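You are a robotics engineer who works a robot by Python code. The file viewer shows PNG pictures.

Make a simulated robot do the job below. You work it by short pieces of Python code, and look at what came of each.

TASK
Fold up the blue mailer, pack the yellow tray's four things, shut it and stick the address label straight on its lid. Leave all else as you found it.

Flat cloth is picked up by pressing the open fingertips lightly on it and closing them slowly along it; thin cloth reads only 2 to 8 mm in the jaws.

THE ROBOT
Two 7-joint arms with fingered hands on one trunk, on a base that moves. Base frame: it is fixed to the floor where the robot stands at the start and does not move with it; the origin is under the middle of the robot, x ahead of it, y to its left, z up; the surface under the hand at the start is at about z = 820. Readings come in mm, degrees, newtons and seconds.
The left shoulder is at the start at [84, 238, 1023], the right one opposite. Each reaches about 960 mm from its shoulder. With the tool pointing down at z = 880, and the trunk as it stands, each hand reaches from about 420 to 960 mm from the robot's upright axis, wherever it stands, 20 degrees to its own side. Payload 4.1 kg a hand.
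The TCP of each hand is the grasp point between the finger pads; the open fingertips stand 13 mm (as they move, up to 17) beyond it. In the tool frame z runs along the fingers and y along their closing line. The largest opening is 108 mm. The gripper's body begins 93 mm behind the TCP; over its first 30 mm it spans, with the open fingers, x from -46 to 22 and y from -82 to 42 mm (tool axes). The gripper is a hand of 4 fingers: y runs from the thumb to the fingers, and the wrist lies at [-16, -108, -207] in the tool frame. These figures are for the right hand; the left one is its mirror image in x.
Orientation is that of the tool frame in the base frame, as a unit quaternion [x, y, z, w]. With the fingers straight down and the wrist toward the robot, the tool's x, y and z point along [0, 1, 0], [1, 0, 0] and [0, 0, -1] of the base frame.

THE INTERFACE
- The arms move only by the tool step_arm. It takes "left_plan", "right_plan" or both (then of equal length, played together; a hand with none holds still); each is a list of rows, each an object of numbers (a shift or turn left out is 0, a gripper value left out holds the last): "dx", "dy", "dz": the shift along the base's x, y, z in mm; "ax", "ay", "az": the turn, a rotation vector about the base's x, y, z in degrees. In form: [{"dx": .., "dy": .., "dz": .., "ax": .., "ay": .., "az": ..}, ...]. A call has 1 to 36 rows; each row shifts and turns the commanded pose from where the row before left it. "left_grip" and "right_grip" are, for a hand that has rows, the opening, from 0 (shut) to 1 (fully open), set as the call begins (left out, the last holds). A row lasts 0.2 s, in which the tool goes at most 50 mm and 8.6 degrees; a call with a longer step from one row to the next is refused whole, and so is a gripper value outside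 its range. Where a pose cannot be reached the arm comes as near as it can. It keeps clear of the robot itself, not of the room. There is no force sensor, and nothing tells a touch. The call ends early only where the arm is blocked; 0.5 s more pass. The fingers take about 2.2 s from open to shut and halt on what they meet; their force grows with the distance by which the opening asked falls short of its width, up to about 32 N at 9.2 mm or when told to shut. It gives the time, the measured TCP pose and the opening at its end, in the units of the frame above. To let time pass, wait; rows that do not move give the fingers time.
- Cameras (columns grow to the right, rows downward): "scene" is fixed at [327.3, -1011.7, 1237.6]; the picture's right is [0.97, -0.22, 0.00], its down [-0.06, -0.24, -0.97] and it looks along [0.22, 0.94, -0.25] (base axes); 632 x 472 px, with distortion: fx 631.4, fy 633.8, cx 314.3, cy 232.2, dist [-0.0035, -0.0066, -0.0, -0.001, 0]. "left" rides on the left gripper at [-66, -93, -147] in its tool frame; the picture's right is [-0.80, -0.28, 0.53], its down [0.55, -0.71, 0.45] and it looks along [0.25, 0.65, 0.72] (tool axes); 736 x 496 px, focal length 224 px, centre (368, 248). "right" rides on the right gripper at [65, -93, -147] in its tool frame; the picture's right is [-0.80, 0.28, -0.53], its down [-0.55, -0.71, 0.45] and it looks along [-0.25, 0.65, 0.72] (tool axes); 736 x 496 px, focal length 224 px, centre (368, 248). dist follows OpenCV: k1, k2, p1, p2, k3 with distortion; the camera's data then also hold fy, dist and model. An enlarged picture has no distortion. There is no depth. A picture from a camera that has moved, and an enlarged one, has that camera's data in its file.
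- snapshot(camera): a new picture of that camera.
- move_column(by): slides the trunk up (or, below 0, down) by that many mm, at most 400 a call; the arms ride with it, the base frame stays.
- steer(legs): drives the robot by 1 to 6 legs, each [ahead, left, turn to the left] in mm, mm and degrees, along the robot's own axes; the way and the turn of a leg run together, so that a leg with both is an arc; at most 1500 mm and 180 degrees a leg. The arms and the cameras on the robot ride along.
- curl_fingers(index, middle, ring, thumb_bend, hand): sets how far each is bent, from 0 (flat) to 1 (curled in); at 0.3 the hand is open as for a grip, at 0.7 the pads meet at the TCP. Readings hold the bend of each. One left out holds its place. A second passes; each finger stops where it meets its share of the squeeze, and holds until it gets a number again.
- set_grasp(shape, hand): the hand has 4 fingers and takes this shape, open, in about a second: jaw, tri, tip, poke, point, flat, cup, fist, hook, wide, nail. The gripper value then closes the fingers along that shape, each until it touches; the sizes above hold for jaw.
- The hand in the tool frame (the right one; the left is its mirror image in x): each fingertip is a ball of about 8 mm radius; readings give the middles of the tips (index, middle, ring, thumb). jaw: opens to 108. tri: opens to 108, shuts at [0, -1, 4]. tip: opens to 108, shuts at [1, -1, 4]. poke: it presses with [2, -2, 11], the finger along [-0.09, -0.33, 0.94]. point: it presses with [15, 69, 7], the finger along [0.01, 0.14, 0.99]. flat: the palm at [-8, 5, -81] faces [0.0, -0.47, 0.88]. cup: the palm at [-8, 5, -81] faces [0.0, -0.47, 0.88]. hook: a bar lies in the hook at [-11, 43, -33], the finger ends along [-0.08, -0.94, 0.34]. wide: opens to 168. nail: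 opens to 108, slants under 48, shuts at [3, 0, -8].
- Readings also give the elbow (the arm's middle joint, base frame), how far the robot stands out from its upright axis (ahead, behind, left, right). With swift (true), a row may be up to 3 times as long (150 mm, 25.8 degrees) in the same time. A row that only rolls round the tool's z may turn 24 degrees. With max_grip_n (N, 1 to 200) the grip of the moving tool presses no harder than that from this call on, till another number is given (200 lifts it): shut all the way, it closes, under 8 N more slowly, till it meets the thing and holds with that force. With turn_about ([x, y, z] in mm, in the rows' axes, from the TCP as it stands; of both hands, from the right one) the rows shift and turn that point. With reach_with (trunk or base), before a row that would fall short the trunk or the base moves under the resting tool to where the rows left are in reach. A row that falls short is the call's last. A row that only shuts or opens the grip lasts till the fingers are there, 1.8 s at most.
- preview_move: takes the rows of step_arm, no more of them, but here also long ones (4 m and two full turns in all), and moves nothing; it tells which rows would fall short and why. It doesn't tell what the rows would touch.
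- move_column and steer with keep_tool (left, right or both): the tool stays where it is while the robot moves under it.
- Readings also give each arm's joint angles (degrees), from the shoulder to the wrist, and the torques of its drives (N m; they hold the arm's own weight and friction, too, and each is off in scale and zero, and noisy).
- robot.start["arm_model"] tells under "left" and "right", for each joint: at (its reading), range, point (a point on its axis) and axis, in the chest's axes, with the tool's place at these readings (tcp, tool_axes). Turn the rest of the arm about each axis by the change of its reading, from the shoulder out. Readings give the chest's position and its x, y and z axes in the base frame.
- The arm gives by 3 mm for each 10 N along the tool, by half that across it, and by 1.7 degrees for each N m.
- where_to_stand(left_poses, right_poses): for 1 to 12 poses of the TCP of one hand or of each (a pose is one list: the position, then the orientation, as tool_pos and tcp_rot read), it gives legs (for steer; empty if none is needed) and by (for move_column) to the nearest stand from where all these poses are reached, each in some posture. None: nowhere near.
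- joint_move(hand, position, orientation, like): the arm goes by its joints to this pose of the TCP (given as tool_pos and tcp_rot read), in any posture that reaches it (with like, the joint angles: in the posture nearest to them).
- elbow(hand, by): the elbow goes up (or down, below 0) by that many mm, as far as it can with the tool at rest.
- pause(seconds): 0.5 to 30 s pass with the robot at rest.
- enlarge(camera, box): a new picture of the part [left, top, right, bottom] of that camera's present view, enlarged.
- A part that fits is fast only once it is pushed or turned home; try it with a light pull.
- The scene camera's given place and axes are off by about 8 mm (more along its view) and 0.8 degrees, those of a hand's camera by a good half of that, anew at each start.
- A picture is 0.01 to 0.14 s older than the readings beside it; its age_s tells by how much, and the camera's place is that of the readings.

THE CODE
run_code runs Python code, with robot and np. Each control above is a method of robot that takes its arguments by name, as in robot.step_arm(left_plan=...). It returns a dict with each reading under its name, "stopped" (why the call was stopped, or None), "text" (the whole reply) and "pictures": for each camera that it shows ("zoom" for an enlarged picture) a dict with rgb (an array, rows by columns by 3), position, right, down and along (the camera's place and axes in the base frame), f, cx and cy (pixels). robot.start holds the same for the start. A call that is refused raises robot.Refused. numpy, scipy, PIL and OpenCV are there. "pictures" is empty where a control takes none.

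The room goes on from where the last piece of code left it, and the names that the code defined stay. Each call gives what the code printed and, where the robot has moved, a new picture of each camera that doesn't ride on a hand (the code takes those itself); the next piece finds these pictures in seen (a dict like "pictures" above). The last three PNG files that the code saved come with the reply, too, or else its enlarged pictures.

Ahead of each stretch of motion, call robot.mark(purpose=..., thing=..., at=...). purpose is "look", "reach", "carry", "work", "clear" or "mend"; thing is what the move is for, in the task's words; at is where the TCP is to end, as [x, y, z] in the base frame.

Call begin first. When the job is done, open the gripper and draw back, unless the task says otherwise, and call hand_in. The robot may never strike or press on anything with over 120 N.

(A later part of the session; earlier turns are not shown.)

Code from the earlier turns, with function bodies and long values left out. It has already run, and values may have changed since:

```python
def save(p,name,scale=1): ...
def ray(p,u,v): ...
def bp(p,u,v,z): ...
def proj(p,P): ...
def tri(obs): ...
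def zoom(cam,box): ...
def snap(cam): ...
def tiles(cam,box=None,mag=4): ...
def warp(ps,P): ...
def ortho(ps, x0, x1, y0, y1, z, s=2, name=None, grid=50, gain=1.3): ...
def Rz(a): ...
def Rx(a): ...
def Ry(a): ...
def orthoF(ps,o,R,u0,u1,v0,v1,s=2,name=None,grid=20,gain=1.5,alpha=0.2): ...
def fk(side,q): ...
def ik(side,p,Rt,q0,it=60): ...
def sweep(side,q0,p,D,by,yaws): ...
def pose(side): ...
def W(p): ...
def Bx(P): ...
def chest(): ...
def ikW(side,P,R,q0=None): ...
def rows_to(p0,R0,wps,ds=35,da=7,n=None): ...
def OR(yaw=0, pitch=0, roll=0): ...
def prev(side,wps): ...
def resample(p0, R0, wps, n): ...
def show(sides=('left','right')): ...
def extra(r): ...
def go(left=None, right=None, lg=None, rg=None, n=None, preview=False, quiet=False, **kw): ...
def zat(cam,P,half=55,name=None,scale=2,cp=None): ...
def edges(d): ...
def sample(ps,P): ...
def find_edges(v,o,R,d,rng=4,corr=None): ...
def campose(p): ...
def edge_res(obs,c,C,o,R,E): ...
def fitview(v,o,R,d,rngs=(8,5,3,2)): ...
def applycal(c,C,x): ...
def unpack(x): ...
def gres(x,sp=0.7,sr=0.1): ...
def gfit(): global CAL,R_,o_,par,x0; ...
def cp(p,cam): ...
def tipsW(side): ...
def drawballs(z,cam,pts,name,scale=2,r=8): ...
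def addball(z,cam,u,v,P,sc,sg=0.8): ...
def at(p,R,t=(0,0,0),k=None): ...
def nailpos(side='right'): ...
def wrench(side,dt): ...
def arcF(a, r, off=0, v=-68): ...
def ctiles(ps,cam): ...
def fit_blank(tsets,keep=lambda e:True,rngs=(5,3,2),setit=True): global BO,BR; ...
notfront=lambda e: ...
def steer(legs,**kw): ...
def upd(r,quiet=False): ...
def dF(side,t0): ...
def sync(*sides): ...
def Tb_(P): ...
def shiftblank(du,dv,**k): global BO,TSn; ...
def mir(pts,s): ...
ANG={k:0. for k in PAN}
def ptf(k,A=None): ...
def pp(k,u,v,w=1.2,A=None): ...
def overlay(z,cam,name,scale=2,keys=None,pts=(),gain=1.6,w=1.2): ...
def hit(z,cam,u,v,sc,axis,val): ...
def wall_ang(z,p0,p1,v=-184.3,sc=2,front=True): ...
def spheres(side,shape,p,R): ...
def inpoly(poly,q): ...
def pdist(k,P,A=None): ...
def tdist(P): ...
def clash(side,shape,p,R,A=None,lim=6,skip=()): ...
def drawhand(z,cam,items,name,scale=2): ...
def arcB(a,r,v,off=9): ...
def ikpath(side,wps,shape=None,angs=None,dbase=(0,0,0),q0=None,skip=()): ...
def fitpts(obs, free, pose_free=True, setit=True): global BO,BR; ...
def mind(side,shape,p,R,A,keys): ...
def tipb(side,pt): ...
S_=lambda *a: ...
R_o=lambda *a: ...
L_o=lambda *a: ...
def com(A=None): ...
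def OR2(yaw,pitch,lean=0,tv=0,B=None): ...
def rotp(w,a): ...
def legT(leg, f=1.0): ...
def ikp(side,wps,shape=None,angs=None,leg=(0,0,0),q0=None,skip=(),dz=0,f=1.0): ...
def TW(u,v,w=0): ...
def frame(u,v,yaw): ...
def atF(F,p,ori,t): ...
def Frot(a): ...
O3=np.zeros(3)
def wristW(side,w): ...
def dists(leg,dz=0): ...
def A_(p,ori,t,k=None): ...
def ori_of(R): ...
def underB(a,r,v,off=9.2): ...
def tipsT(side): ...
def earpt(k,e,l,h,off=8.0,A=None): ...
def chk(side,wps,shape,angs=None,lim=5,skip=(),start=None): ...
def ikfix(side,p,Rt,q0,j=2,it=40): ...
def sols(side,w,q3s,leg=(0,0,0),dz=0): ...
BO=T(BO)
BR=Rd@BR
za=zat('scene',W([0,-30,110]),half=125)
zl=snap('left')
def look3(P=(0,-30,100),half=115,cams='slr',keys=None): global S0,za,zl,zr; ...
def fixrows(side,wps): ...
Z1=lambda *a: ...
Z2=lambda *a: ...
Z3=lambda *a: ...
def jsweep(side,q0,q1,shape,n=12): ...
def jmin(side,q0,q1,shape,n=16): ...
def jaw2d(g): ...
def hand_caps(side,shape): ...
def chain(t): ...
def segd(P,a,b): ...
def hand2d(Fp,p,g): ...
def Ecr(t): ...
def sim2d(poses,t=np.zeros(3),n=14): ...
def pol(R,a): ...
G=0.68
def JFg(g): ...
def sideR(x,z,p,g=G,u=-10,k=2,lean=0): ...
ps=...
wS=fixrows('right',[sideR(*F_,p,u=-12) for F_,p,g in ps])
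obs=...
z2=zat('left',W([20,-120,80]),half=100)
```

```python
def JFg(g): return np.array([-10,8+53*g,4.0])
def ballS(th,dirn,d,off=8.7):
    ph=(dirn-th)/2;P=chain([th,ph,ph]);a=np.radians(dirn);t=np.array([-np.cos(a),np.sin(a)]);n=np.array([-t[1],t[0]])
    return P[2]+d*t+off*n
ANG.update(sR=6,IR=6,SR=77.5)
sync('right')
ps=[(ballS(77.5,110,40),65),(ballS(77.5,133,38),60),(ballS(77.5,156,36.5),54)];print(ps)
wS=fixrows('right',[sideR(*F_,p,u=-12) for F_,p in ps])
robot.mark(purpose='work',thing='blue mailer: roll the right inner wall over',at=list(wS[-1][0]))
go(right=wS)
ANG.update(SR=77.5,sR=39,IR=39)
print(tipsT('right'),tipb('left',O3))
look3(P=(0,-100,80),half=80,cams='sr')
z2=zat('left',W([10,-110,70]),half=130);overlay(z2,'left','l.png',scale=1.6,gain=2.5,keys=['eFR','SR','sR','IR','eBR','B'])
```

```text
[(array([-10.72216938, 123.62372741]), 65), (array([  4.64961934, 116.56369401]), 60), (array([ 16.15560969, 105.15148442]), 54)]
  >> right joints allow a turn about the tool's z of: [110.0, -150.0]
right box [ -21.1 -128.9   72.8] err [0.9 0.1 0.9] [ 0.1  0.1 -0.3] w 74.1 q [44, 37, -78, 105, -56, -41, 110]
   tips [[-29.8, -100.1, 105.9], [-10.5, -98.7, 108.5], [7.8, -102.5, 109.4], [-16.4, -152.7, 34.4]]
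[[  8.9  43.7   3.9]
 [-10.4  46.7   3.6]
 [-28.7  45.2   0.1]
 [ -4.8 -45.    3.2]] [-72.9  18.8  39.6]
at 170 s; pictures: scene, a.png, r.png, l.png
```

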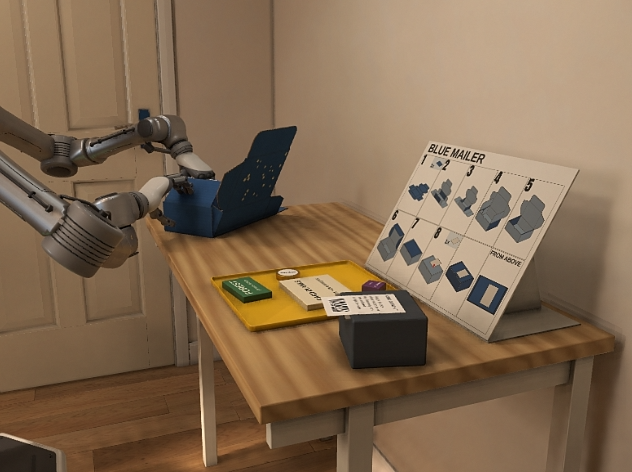

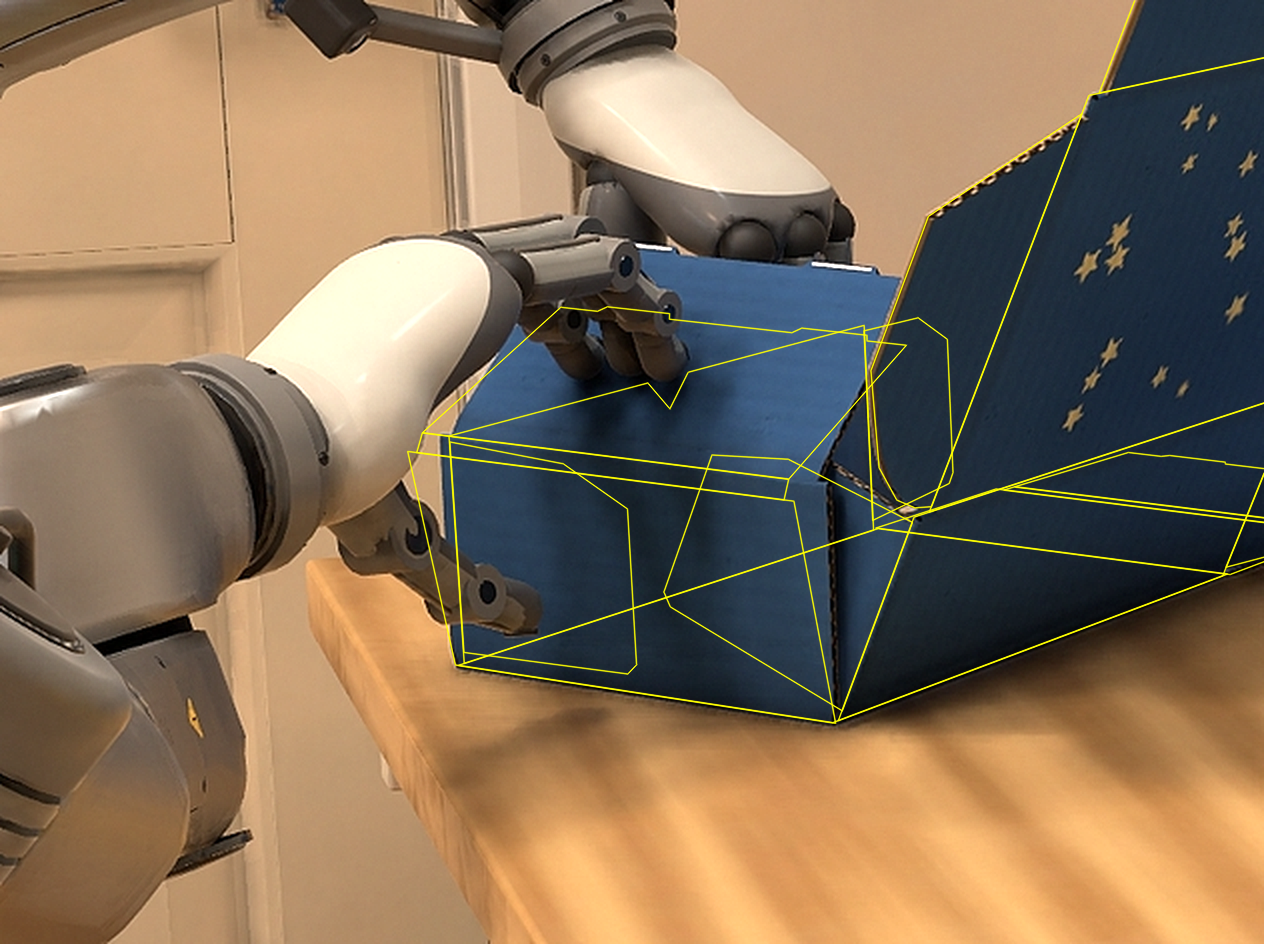

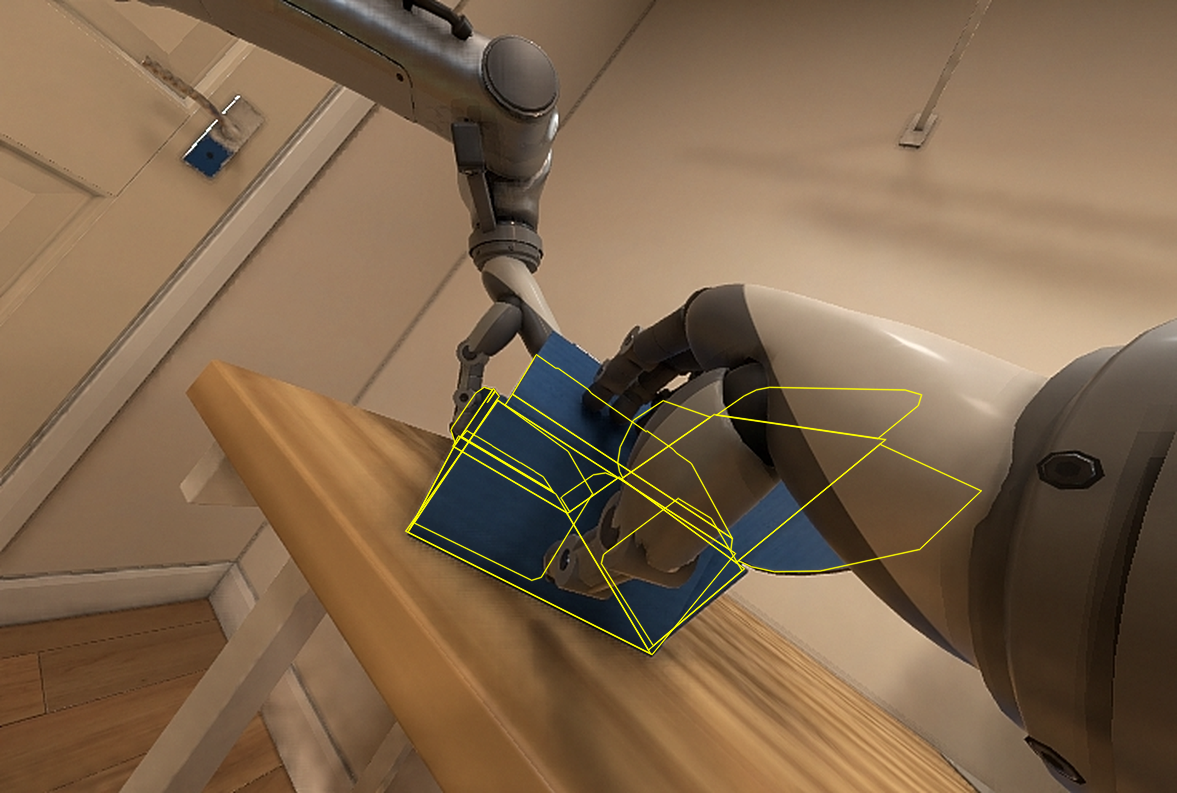

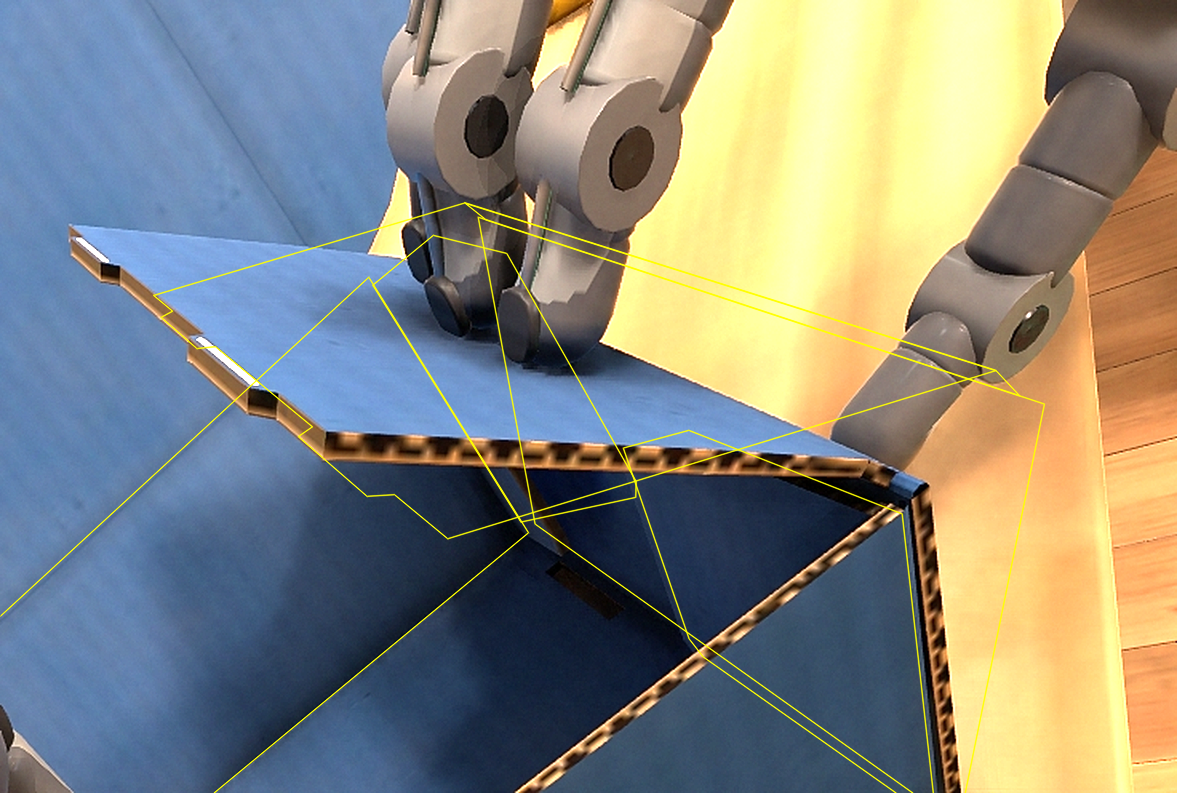

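```python
Z2=lambda *a:(z2,'left',1.6)+a
obs=[Z2(325,445,'IR',-70.5,-273.8,1.2),Z2(70,230,'IR',70.5,-273.8,1.2),Z2(921,488,'SR',-77.5,-193,1.2),Z2(868,468,'IR',-73.5,-199.7,1.2),Z2(561,551,'eBR',83.5,-184.3,1.2),Z2(545,572,'base',55,-106.7,2.4),S_(441,436,'SR',-77.5,-193,0),S_(824,483,'SR',77.5,-193,0),R_o(552,330,'IR',-70.5,-273.8,0),S_(457,666,'base',-76.3,-116,0),S_(836,723,'base',76.3,-116,0),S_(931,218,'dR',271.8,-171.9,1.2),S_(1091,95,'lid',302,-105,1.2)]
fitpts(obs,['SR','sR','IR','eBR','B','lid'])
z3=zat('scene',W([60,-113,75]),half=22);overlay(z3,'scene','a.png',scale=2,gain=3,keys=['SR','sR','IR','eBR','B'])
overlay(z2,'left','l.png',scale=1.6,gain=4,keys=['SR','sR','IR','eBR','B'])
print(pp('eBR',147.8,-159.3).round(1),pp('eBR',135.2,-184.3).round(1),chain([ANG['SR'],ANG['sR'],ANG['IR']]).round(1))
```

```text
shift [-0.4  0.7  0.1] {'SR': 90.1, 'sR': 36.4, 'IR': 12.4, 'eBR': 99.7, 'B': 66.2, 'lid': -2.4} res [0.3 0.5 0.1 0.3 0.1 0.6 0.4 0.6 0.5 0.7 0.8 0.5 0.3]
[  63.2 -104.9   85.1] [  35.6 -100.7   83.5] [[0.000e+00 1.200e+00]
 [1.000e-01 7.820e+01]
 [4.100e+00 8.360e+01]
 [5.980e+01 1.323e+02]]
at 170 s; pictures: a.png, l.png
```

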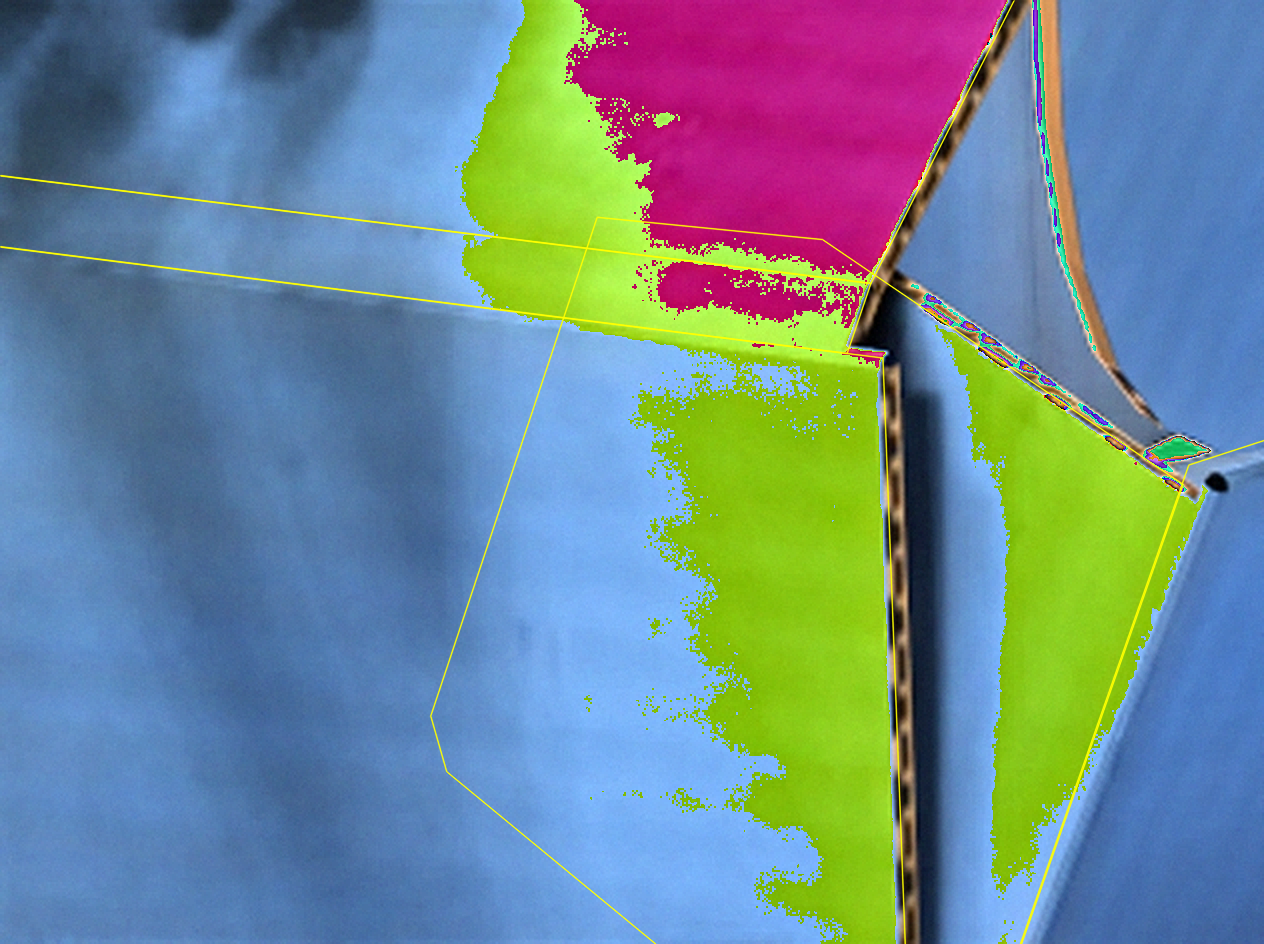

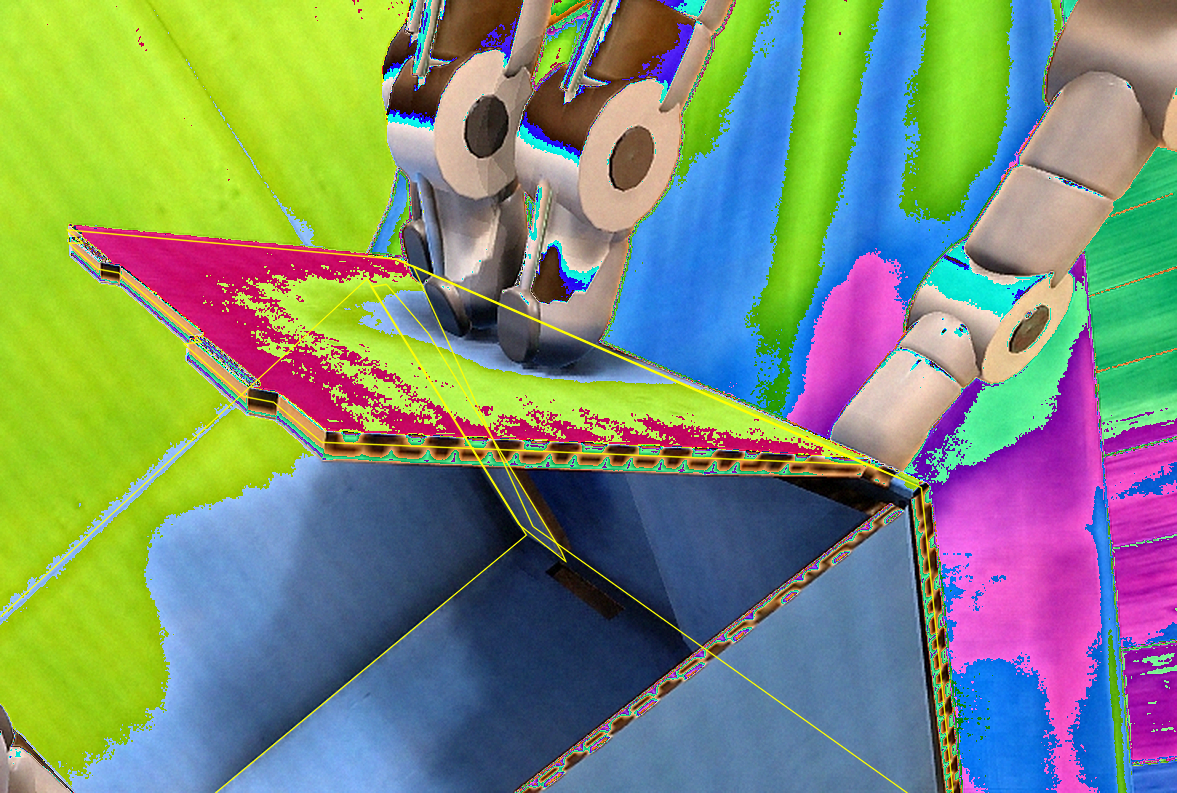

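```python
ANG.update(sR=26,IR=23)
def JFl(g): return JFg(g)*[-1,1,1]
GL=0.45
print(pp('T',373,0).round(),pp('lid',302,0).round())
wl=[at([-74,19,100],OR2(0,3),O3,3),A_([10,15,230],(0,15),JFl(GL),4),A_([130,5,305],(0,24),JFl(GL),3),A_([218,0,300],(0,25),JFl(GL),2),A_([226,0,270],(0,25),JFl(GL),1),A_([212,0,246],(0,25),JFl(GL),1)]
wl=fixrows('left',wl)
chk('left',wl,GL,lim=10)
pull=[A_([165,0,259],(0,25),JFl(GL),2),A_([120,0,267],(0,25),JFl(GL),2),A_([78,0,270],(0,25),JFl(GL),2)]
chk('left',pull,GL,[{'B':72,'lid':4},{'B':77,'lid':9},{'B':82,'lid':12}],lim=10,start=wl[-1][:2])
r=go(left=wl+pull,preview=True)
```

```text
[204.   0. 269.] [173.   0. 205.]
0 [-74  19 100] wr 528 
1 [-22   5 226] wr 522 
2 [ 99  -5 296] wr 579 
3 [187 -10 290] wr 636 
4 [195 -10 260] wr 639 
5 [181 -10 236] wr 627 ring/T:2 index/T:4 middle/T:4
0 [134 -10 249] wr 593 index/T:4 middle/T:4 ring/T:2
1 [ 89 -10 257] wr 563 index/T:6 middle/T:6 ring/T:4
2 [ 47 -10 260] wr 536 index/T:-3 middle/T:-3 ring/T:-5
every row is in reach
left fingertips at the last pose, as now bent (base frame): [[456.0, 630.0, 1078.0], [468.0, 645.0, 1079.0], [477.0, 661.0, 1083.0], [451.0, 645.0, 1075.0]]
at 170 s; pictures: scene
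```

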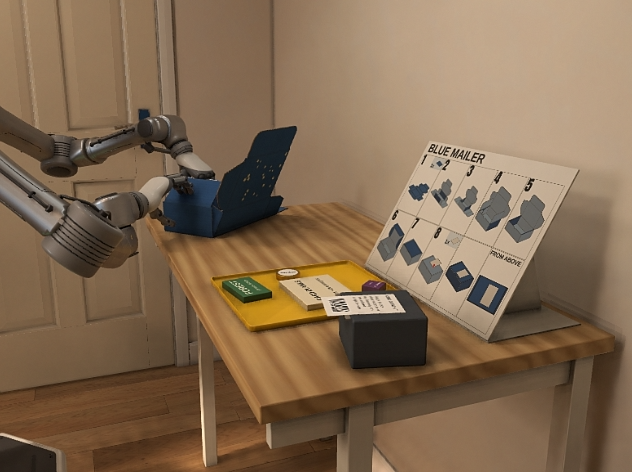

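```python
robot.mark(purpose='work',thing='blue mailer: hold the blank down through the right inner wall',at=list(sideR(17.5,102.5,41,u=-12)[0]))
go(right=fixrows('right',[sideR(17.5,102.5,41,u=-12)]))
robot.mark(purpose='clear',thing='blue mailer: front wall',at=list(pose('left')[0]))
r=upd(robot.step_arm(left_plan=[{'dx':0}],left_grip=GL));sync('left');show()
ANG.update(sR=28,IR=27)
look3(P=(0,-100,80),half=80,cams='s')
z2=zat('left',W([10,-110,70]),half=130);overlay(z2,'left','l.png',scale=1.6,gain=2.5,keys=['eFR','SR','sR','IR','eBR','B','F','base'])
```

```text
>> right joints allow a turn about the tool's z of: [110.0, -290.0]
right box [ -23.4 -134.3   77.6] err [-1.4  0.   1. ] [ 0.   0.1 -0.4] w 73.3 q [53, 40, -85, 114, -29, -47, 96]
   tips [[-32.0, -98.7, 103.4], [-14.3, -97.2, 103.2], [5.6, -100.4, 107.1], [-18.9, -166.2, 45.6]]
left box [-74.1  18.3  35.8] err [0. 0. 0.] [0. 0. 0.] w 46.9 q [39, 45, -31, 103, 66, -72, -9]
   tips [[-43.0, 6.8, 31.5], [-41.2, 26.2, 31.8], [-39.5, 42.7, 35.8], [-106.6, 24.1, 32.1]]
right box [ -22.  -134.9   76.4] err [-0.  -0.5 -0.2] [-0.  -0.  -0.5] w 72.5 q [54, 40, -85, 114, -29, -47, 96]
   tips [[-30.7, -99.2, 102.1], [-11.9, -98.0, 101.2], [6.9, -100.9, 106.0], [-17.5, -166.8, 44.5]]
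at 173 s; pictures: scene, a.png, l.png
```

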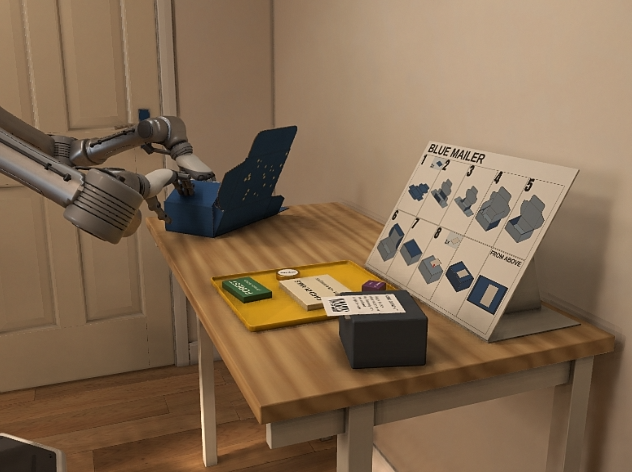

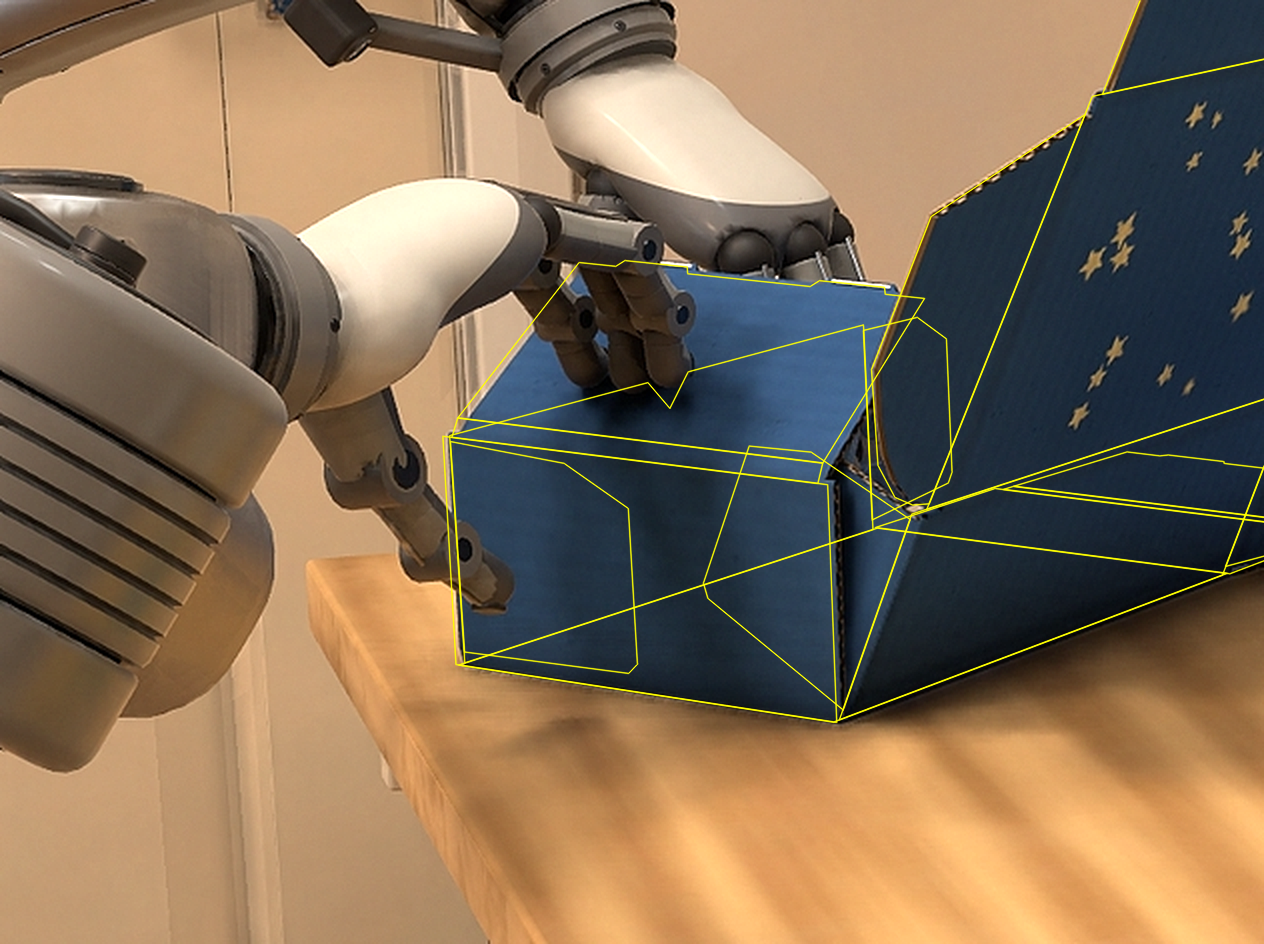

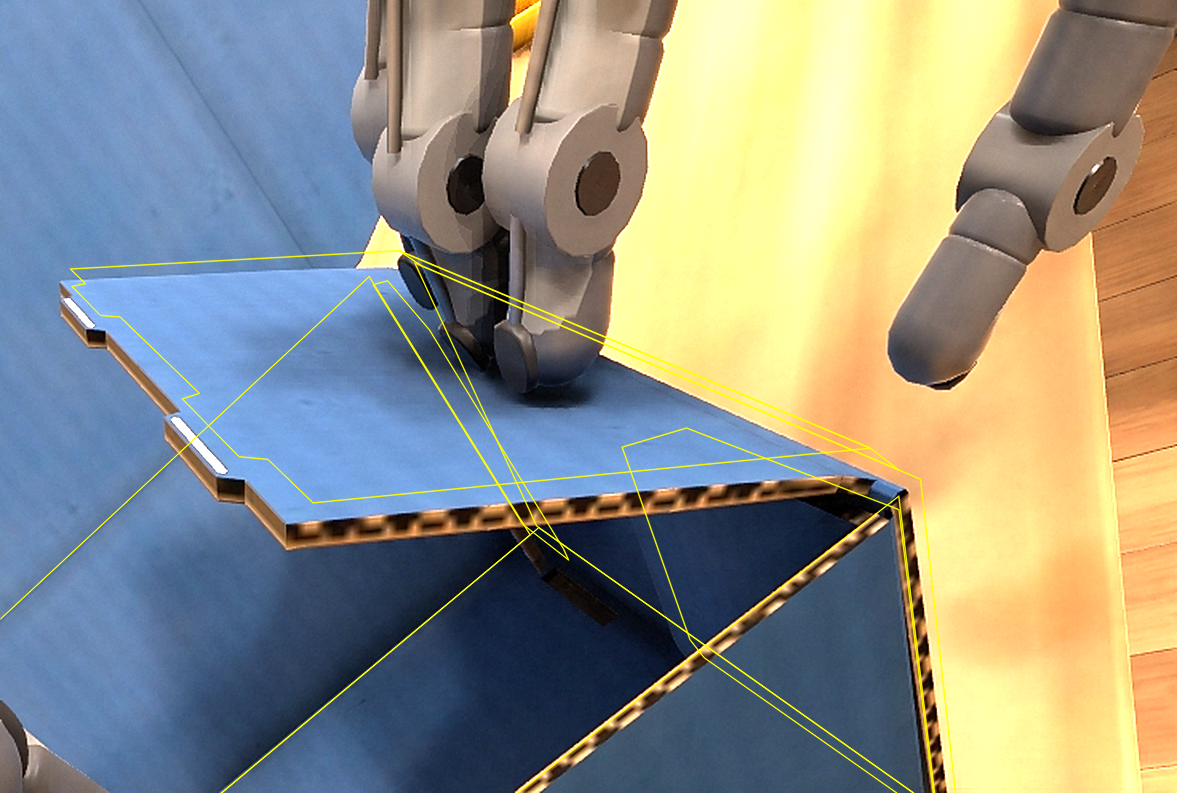

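```python
Z2=lambda *a:(z2,'left',1.6)+a
obs=[Z2(287,536,'IR',-70.5,-273.8,1.2),Z2(61,285,'IR',70.5,-273.8,1.2),Z2(902,493,'SR',-77.5,-193,1.2),Z2(544,573,'eBR',83.5,-184.3,1.2),S_(449,434,'SR',-77.5,-193,0),S_(833,481,'SR',77.5,-193,0),S_(462,666,'base',-76.3,-116,0),S_(842,721,'base',76.3,-116,0),S_(933,216,'dR',271.8,-171.9,1.2),S_(1096,92,'lid',302,-105,1.2)]
fitpts(obs,['SR','sR','IR','eBR','B','lid'])
wl=[at([-74,19,100],OR2(0,3),O3,3),A_([10,15,230],(0,15),JFl(GL),4),A_([130,5,305],(0,24),JFl(GL),3),A_([218,0,300],(0,25),JFl(GL),2),A_([226,0,270],(0,25),JFl(GL),1),A_([212,0,246],(0,25),JFl(GL),1)]
pull=[A_([165,0,259],(0,25),JFl(GL),2),A_([120,0,267],(0,25),JFl(GL),2),A_([80,0,270],(0,25),JFl(GL),2)]
robot.mark(purpose='reach',thing='blue mailer: top edge of the lid',at=list(wl[-1][0]))
go(left=fixrows('left',wl))
robot.mark(purpose='work',thing='blue mailer: draw the back wall upright',at=list(pull[-1][0]))
go(left=fixrows('left',pull))
ANG.update(B=82,lid=10)
look3(P=(30,-60,150),half=125)
```

```text
shift [-0.   2.6  0.1] {'SR': 90.8, 'sR': 22.8, 'IR': 32.6, 'eBR': 102.4, 'B': 67.7, 'lid': -4.3} res [0.3 0.4 0.6 0.  0.5 0.5 0.7 0.8 0.9 0.4]
  >> left joints allow a turn about the tool's z of: [60.0, -150.0]
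left box [180.  -10.4 235.1] err [-1.4 -0.4 -1.1] [ 0.3 -0.1  0.1] w 46.9 q [63, 25, -31, 84, 58, -58, 1]
   tips [[210.7, -19.5, 244.6], [210.9, -0.1, 245.1], [209.5, 16.5, 249.1], [151.7, -7.1, 217.9]]
  >> left joints allow a turn about the tool's z of: [180.0, -90.0]
left box [ 48.  -10.3 259.4] err [-1.5 -0.3 -0.8] [ 0.3 -0.1  0.1] w 46.9 q [52, 39, -23, 107, 63, -65, 6]
   tips [[78.6, -19.5, 268.9], [78.8, 0.0, 269.4], [77.4, 16.6, 273.4], [19.7, -7.0, 242.2]]
at 178 s; pictures: scene, a.png, r.png, l.png
```

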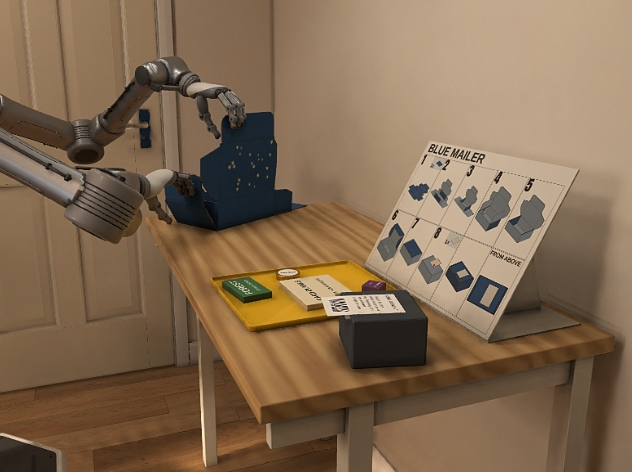

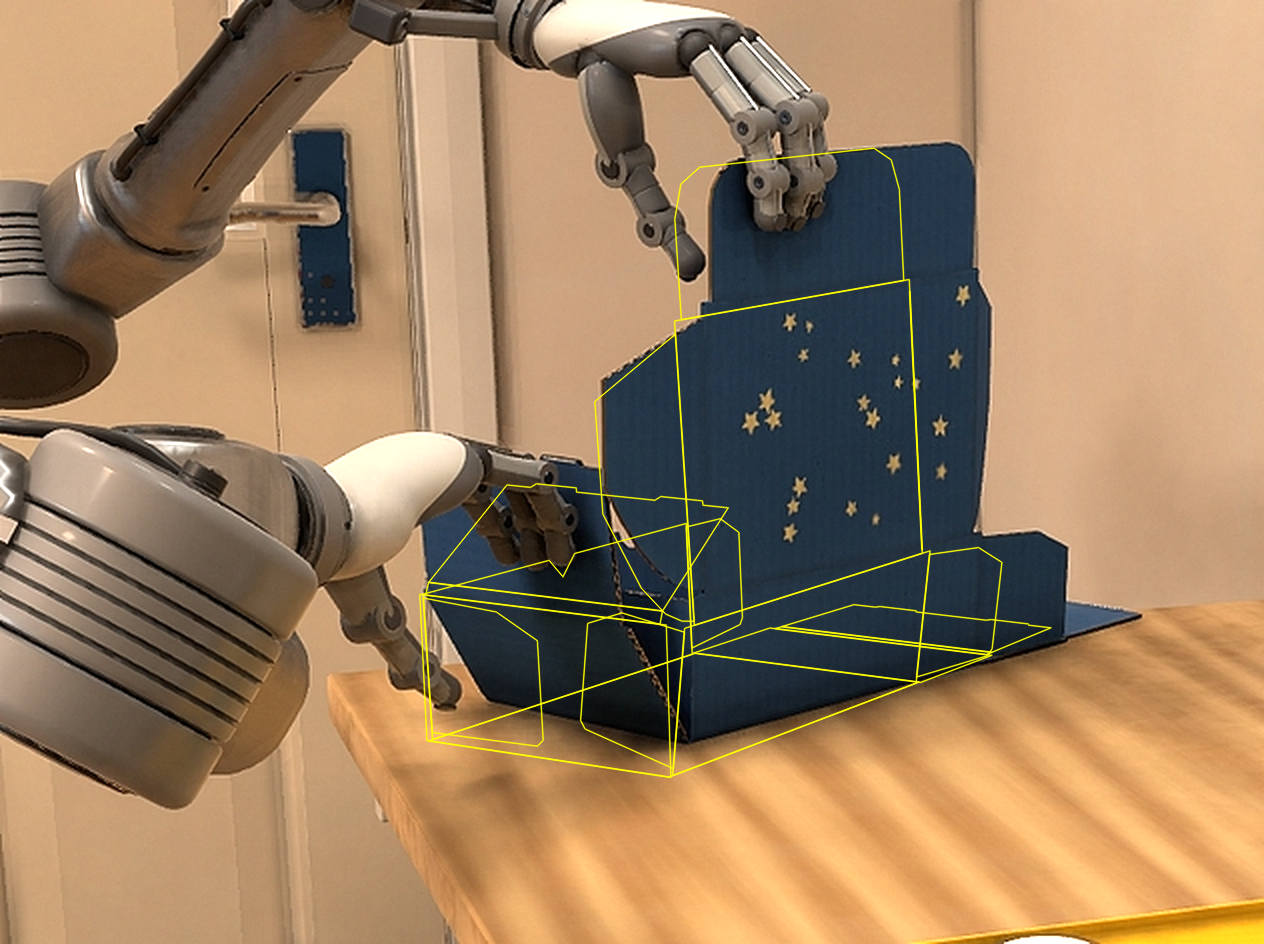

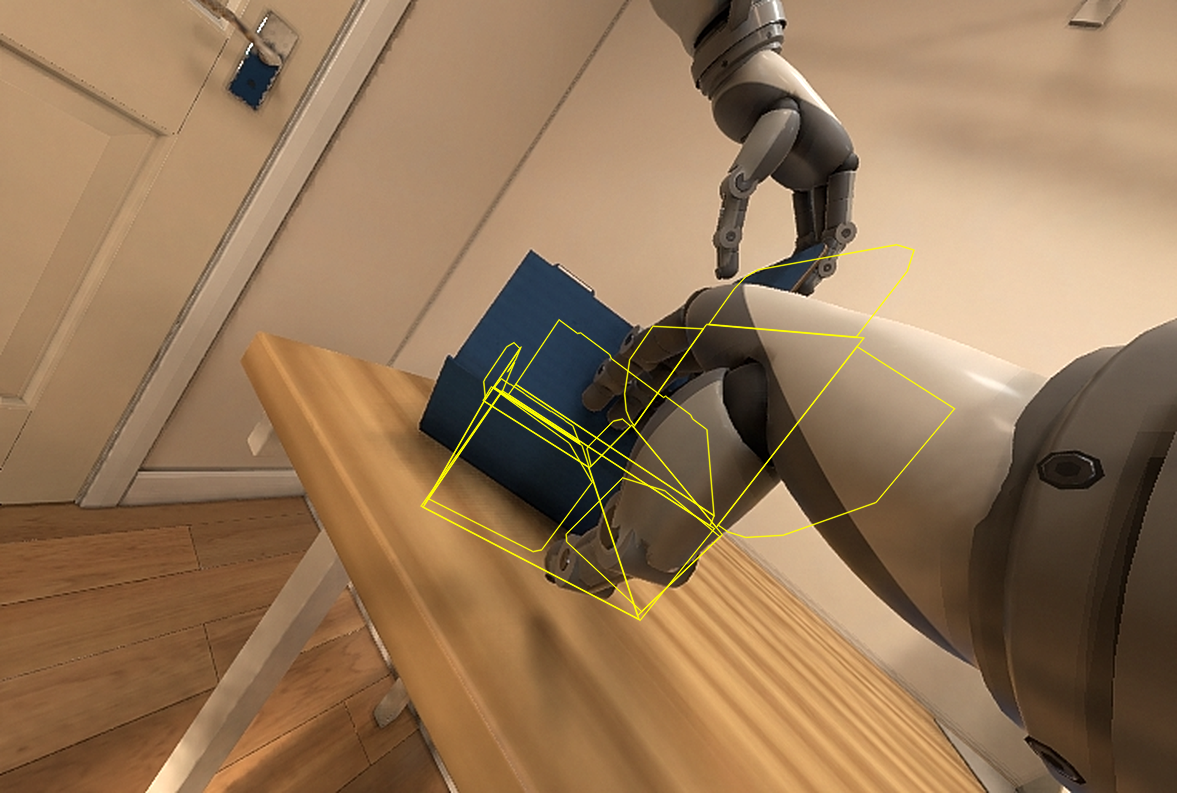

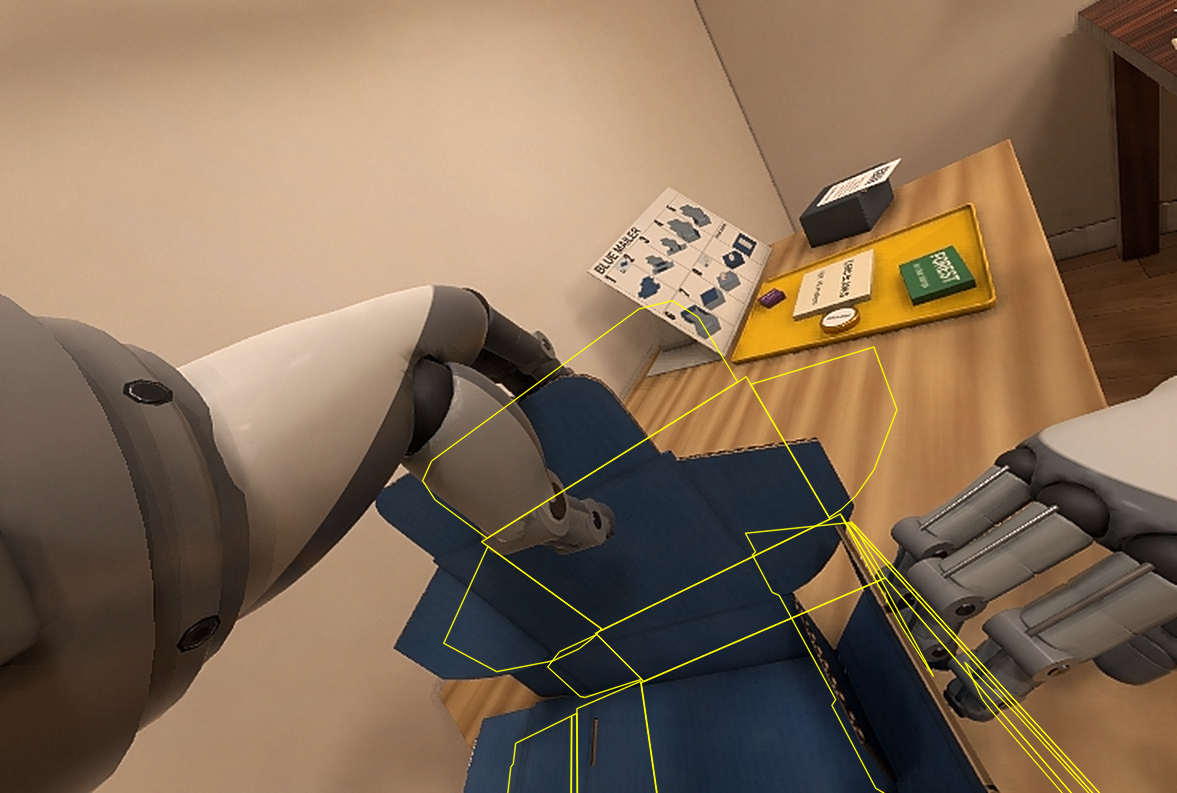

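```python
obs=[S_(492,702,'base',-76.3,-116,0),S_(689,742,'base',76.3,-116,0),S_(1141,616,'IL',70.5,273.8,1.2),S_(1067,548,'eBL',135.2,184.3,1.2),S_(977,268,'lid',302,105,1.2),S_(701,302,'lid',302,-105,1.2),S_(603,381,'dR',271.8,-171.9,1.2),S_(615,613,'SR',77.5,-193,0),
R_o(531,250,'IR',-70.5,-273.8,0),R_o(446,355,'SR',-77.5,-193,0),R_o(420,431,'base',-76.3,-116,0),
L_o(818,438,'dR',271.8,-171.9,1.2),L_o(672,452,'lid',302,-105,1.2),L_o(394,648,'dL',271.8,171.9,1.2),L_o(433,563,'lid',302,105,1.2),L_o(483,717,'SL',77.5,193,2.4),L_o(596,719,'base',55,109,2.4),L_o(842,529,'IR',70.5,-273.8,1.2)]
ANG.update(SR=55,sR=15,IR=15,eBR=85,B=85,lid=8)
for i in range(4): fitpts(obs,['SR','sR','IR','B','lid','dL','dR','eBL'])
print(Tb_(BO),np.degrees(np.arctan2(BR[1,0],BR[0,0]))-9.15,ori_of(pose('right')[1]),ori_of(pose('left')[1]))
print([Bx(t).round(1) for t in tipsW('right')],[Bx(t).round(1) for t in tipsW('left')])
overlay(za,'scene','a.png',scale=2.0);overlay(zl,'left','l.png',scale=1.6,gain=2.0)
```

```text
shift [-16.5  75.6  -9. ] {'SR': 60.4, 'sR': 12.9, 'IR': 10.7, 'B': 80.2, 'lid': 9.4, 'dL': 28.2, 'dR': 3.5, 'eBL': -2.0} res [ 1.8  0.4  3.   1.3  1.1  3.4  1.5  7.3  2.2  1.6  3.5  3.5  3.2  1.3
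  3.  34.3  7.2  1.2]
shift [-0.1  0.1 -0. ] {'SR': 60.4, 'sR': 14.7, 'IR': 8.7, 'B': 80.2, 'lid': 9.4, 'dL': 28.2, 'dR': 3.5, 'eBL': -1.9} res [ 1.8  0.4  2.9  1.3  1.1  3.4  1.5  7.3  2.3  1.7  3.6  3.6  3.2  1.3
  3.  34.2  7.3  1.2]
shift [-0.  0. -0.] {'SR': 60.3, 'sR': 16.1, 'IR': 7.2, 'B': 80.2, 'lid': 9.4, 'dL': 28.2, 'dR': 3.5, 'eBL': -1.9} res [ 1.8  0.4  2.9  1.3  1.1  3.4  1.5  7.3  2.3  1.7  3.6  3.6  3.2  1.3
  3.  34.2  7.3  1.2]
shift [-0.  0. -0.] {'SR': 60.3, 'sR': 17.4, 'IR': 5.8, 'B': 80.2, 'lid': 9.4, 'dL': 28.2, 'dR': 3.5, 'eBL': -1.9} res [ 1.8  0.4  2.9  1.3  1.1  3.4  1.5  7.3  2.3  1.7  3.6  3.6  3.2  1.3
  3.  34.2  7.3  1.2]
[ 24.59830738 215.1302621    0.        ] -58.32015473943796 98.29562533737919 9.028889314460802
[array([  13.4, -175. ,  102.6]), array([  32.8, -173.3,  102.1]), array([  50.8, -172. ,  105.5]), array([  36.7, -241.2,   44.4])] [array([108.9, -79.1, 268.9]), array([106. , -59.8, 269.4]), array([102. , -43.6, 273.4]), array([ 48.7, -76. , 242.2])]
at 178 s; pictures: a.png, l.png
```

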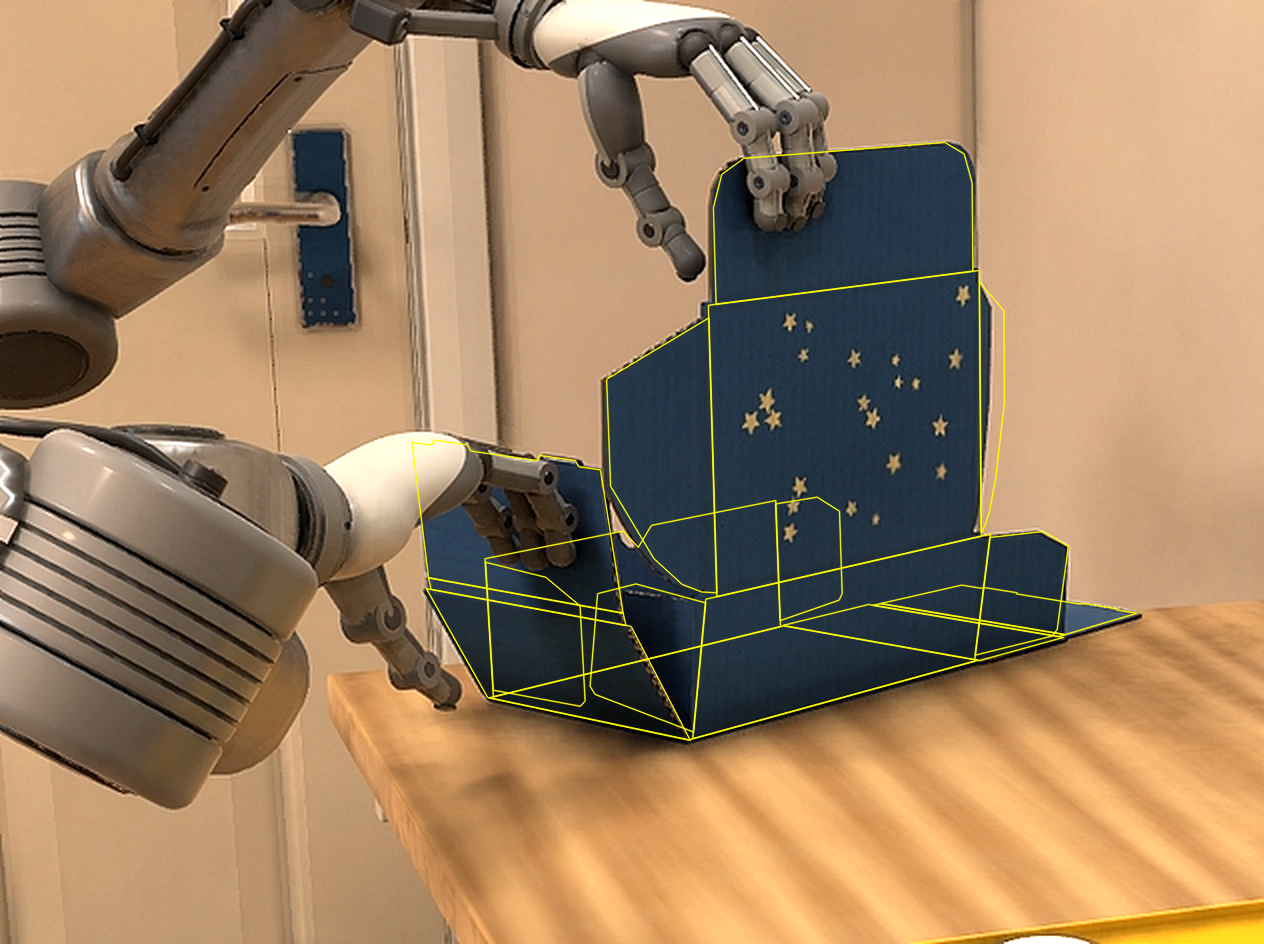

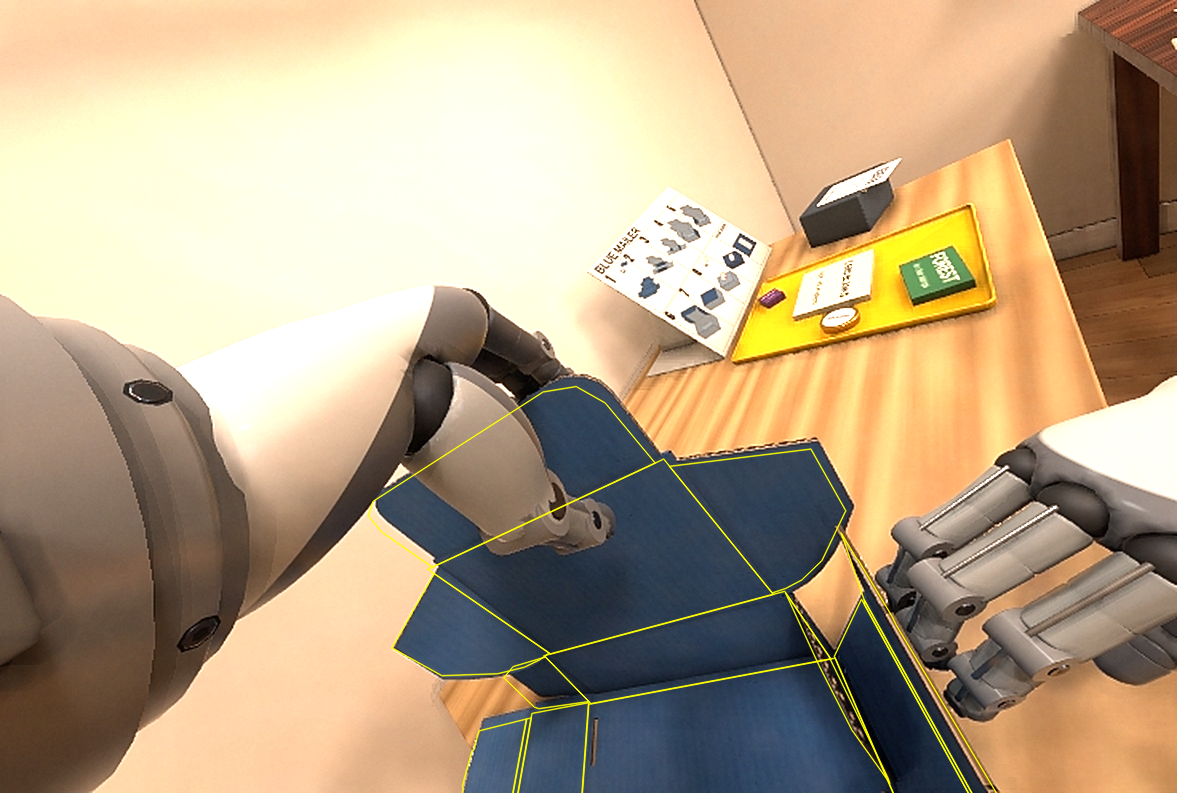

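```python
obs2=[o for i,o in enumerate(obs) if i not in (15,16)]
for i in range(2): fitpts(obs2,['SR','sR','IR','B','lid','dL','dR','eBL'])
print(Tb_(BO),np.degrees(np.arctan2(BR[1,0],BR[0,0]))-9.15,ori_of(pose('right')[1]),ori_of(pose('left')[1]))
print([Bx(t).round(1) for t in tipsW('right')],[Bx(t).round(1) for t in tipsW('left')])
z2=zoom('left',[400,270,736,496]);overlay(z2,'left','l.png',scale=1.6,gain=2.5)
z3=zat('scene',W([50,-130,70]),half=45);overlay(z3,'scene','a.png',scale=2,gain=2.5,keys=['SR','sR','IR','eBR','B','dR'])
```

```text
shift [ 4.5 -4.2 -0.9] {'SR': 61.9, 'sR': -14.3, 'IR': 40.5, 'B': 85.9, 'lid': 1.9, 'dL': 34.5, 'dR': -1.7, 'eBL': -3.9} res [2.3 2.5 0.9 0.7 0.9 1.1 0.8 7.1 1.2 1.4 2.1 0.1 0.5 0.1 0.6 0.4]
shift [ 0. -0.  0.] {'SR': 61.9, 'sR': -19.4, 'IR': 45.8, 'B': 85.9, 'lid': 1.7, 'dL': 34.5, 'dR': -1.7, 'eBL': -4.0} res [2.3 2.5 0.9 0.7 0.9 1.1 0.8 7.1 1.3 1.4 2.1 0.1 0.5 0.1 0.6 0.4]
[ 23.3156839  209.06076775   0.        ] -59.25272625710796 99.22819685504919 9.961460832130799
[array([  11.7, -170.5,  102.6]), array([  31.1, -168.5,  102.1]), array([  49. , -166.9,  105.5]), array([  36.1, -236.4,   44.4])] [array([105.6, -73.1, 268.9]), array([102.4, -53.9, 269.4]), array([ 98.2, -37.8, 273.4]), array([ 45.4, -71. , 242.2])]
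at 178 s; pictures: l.png, a.png
```

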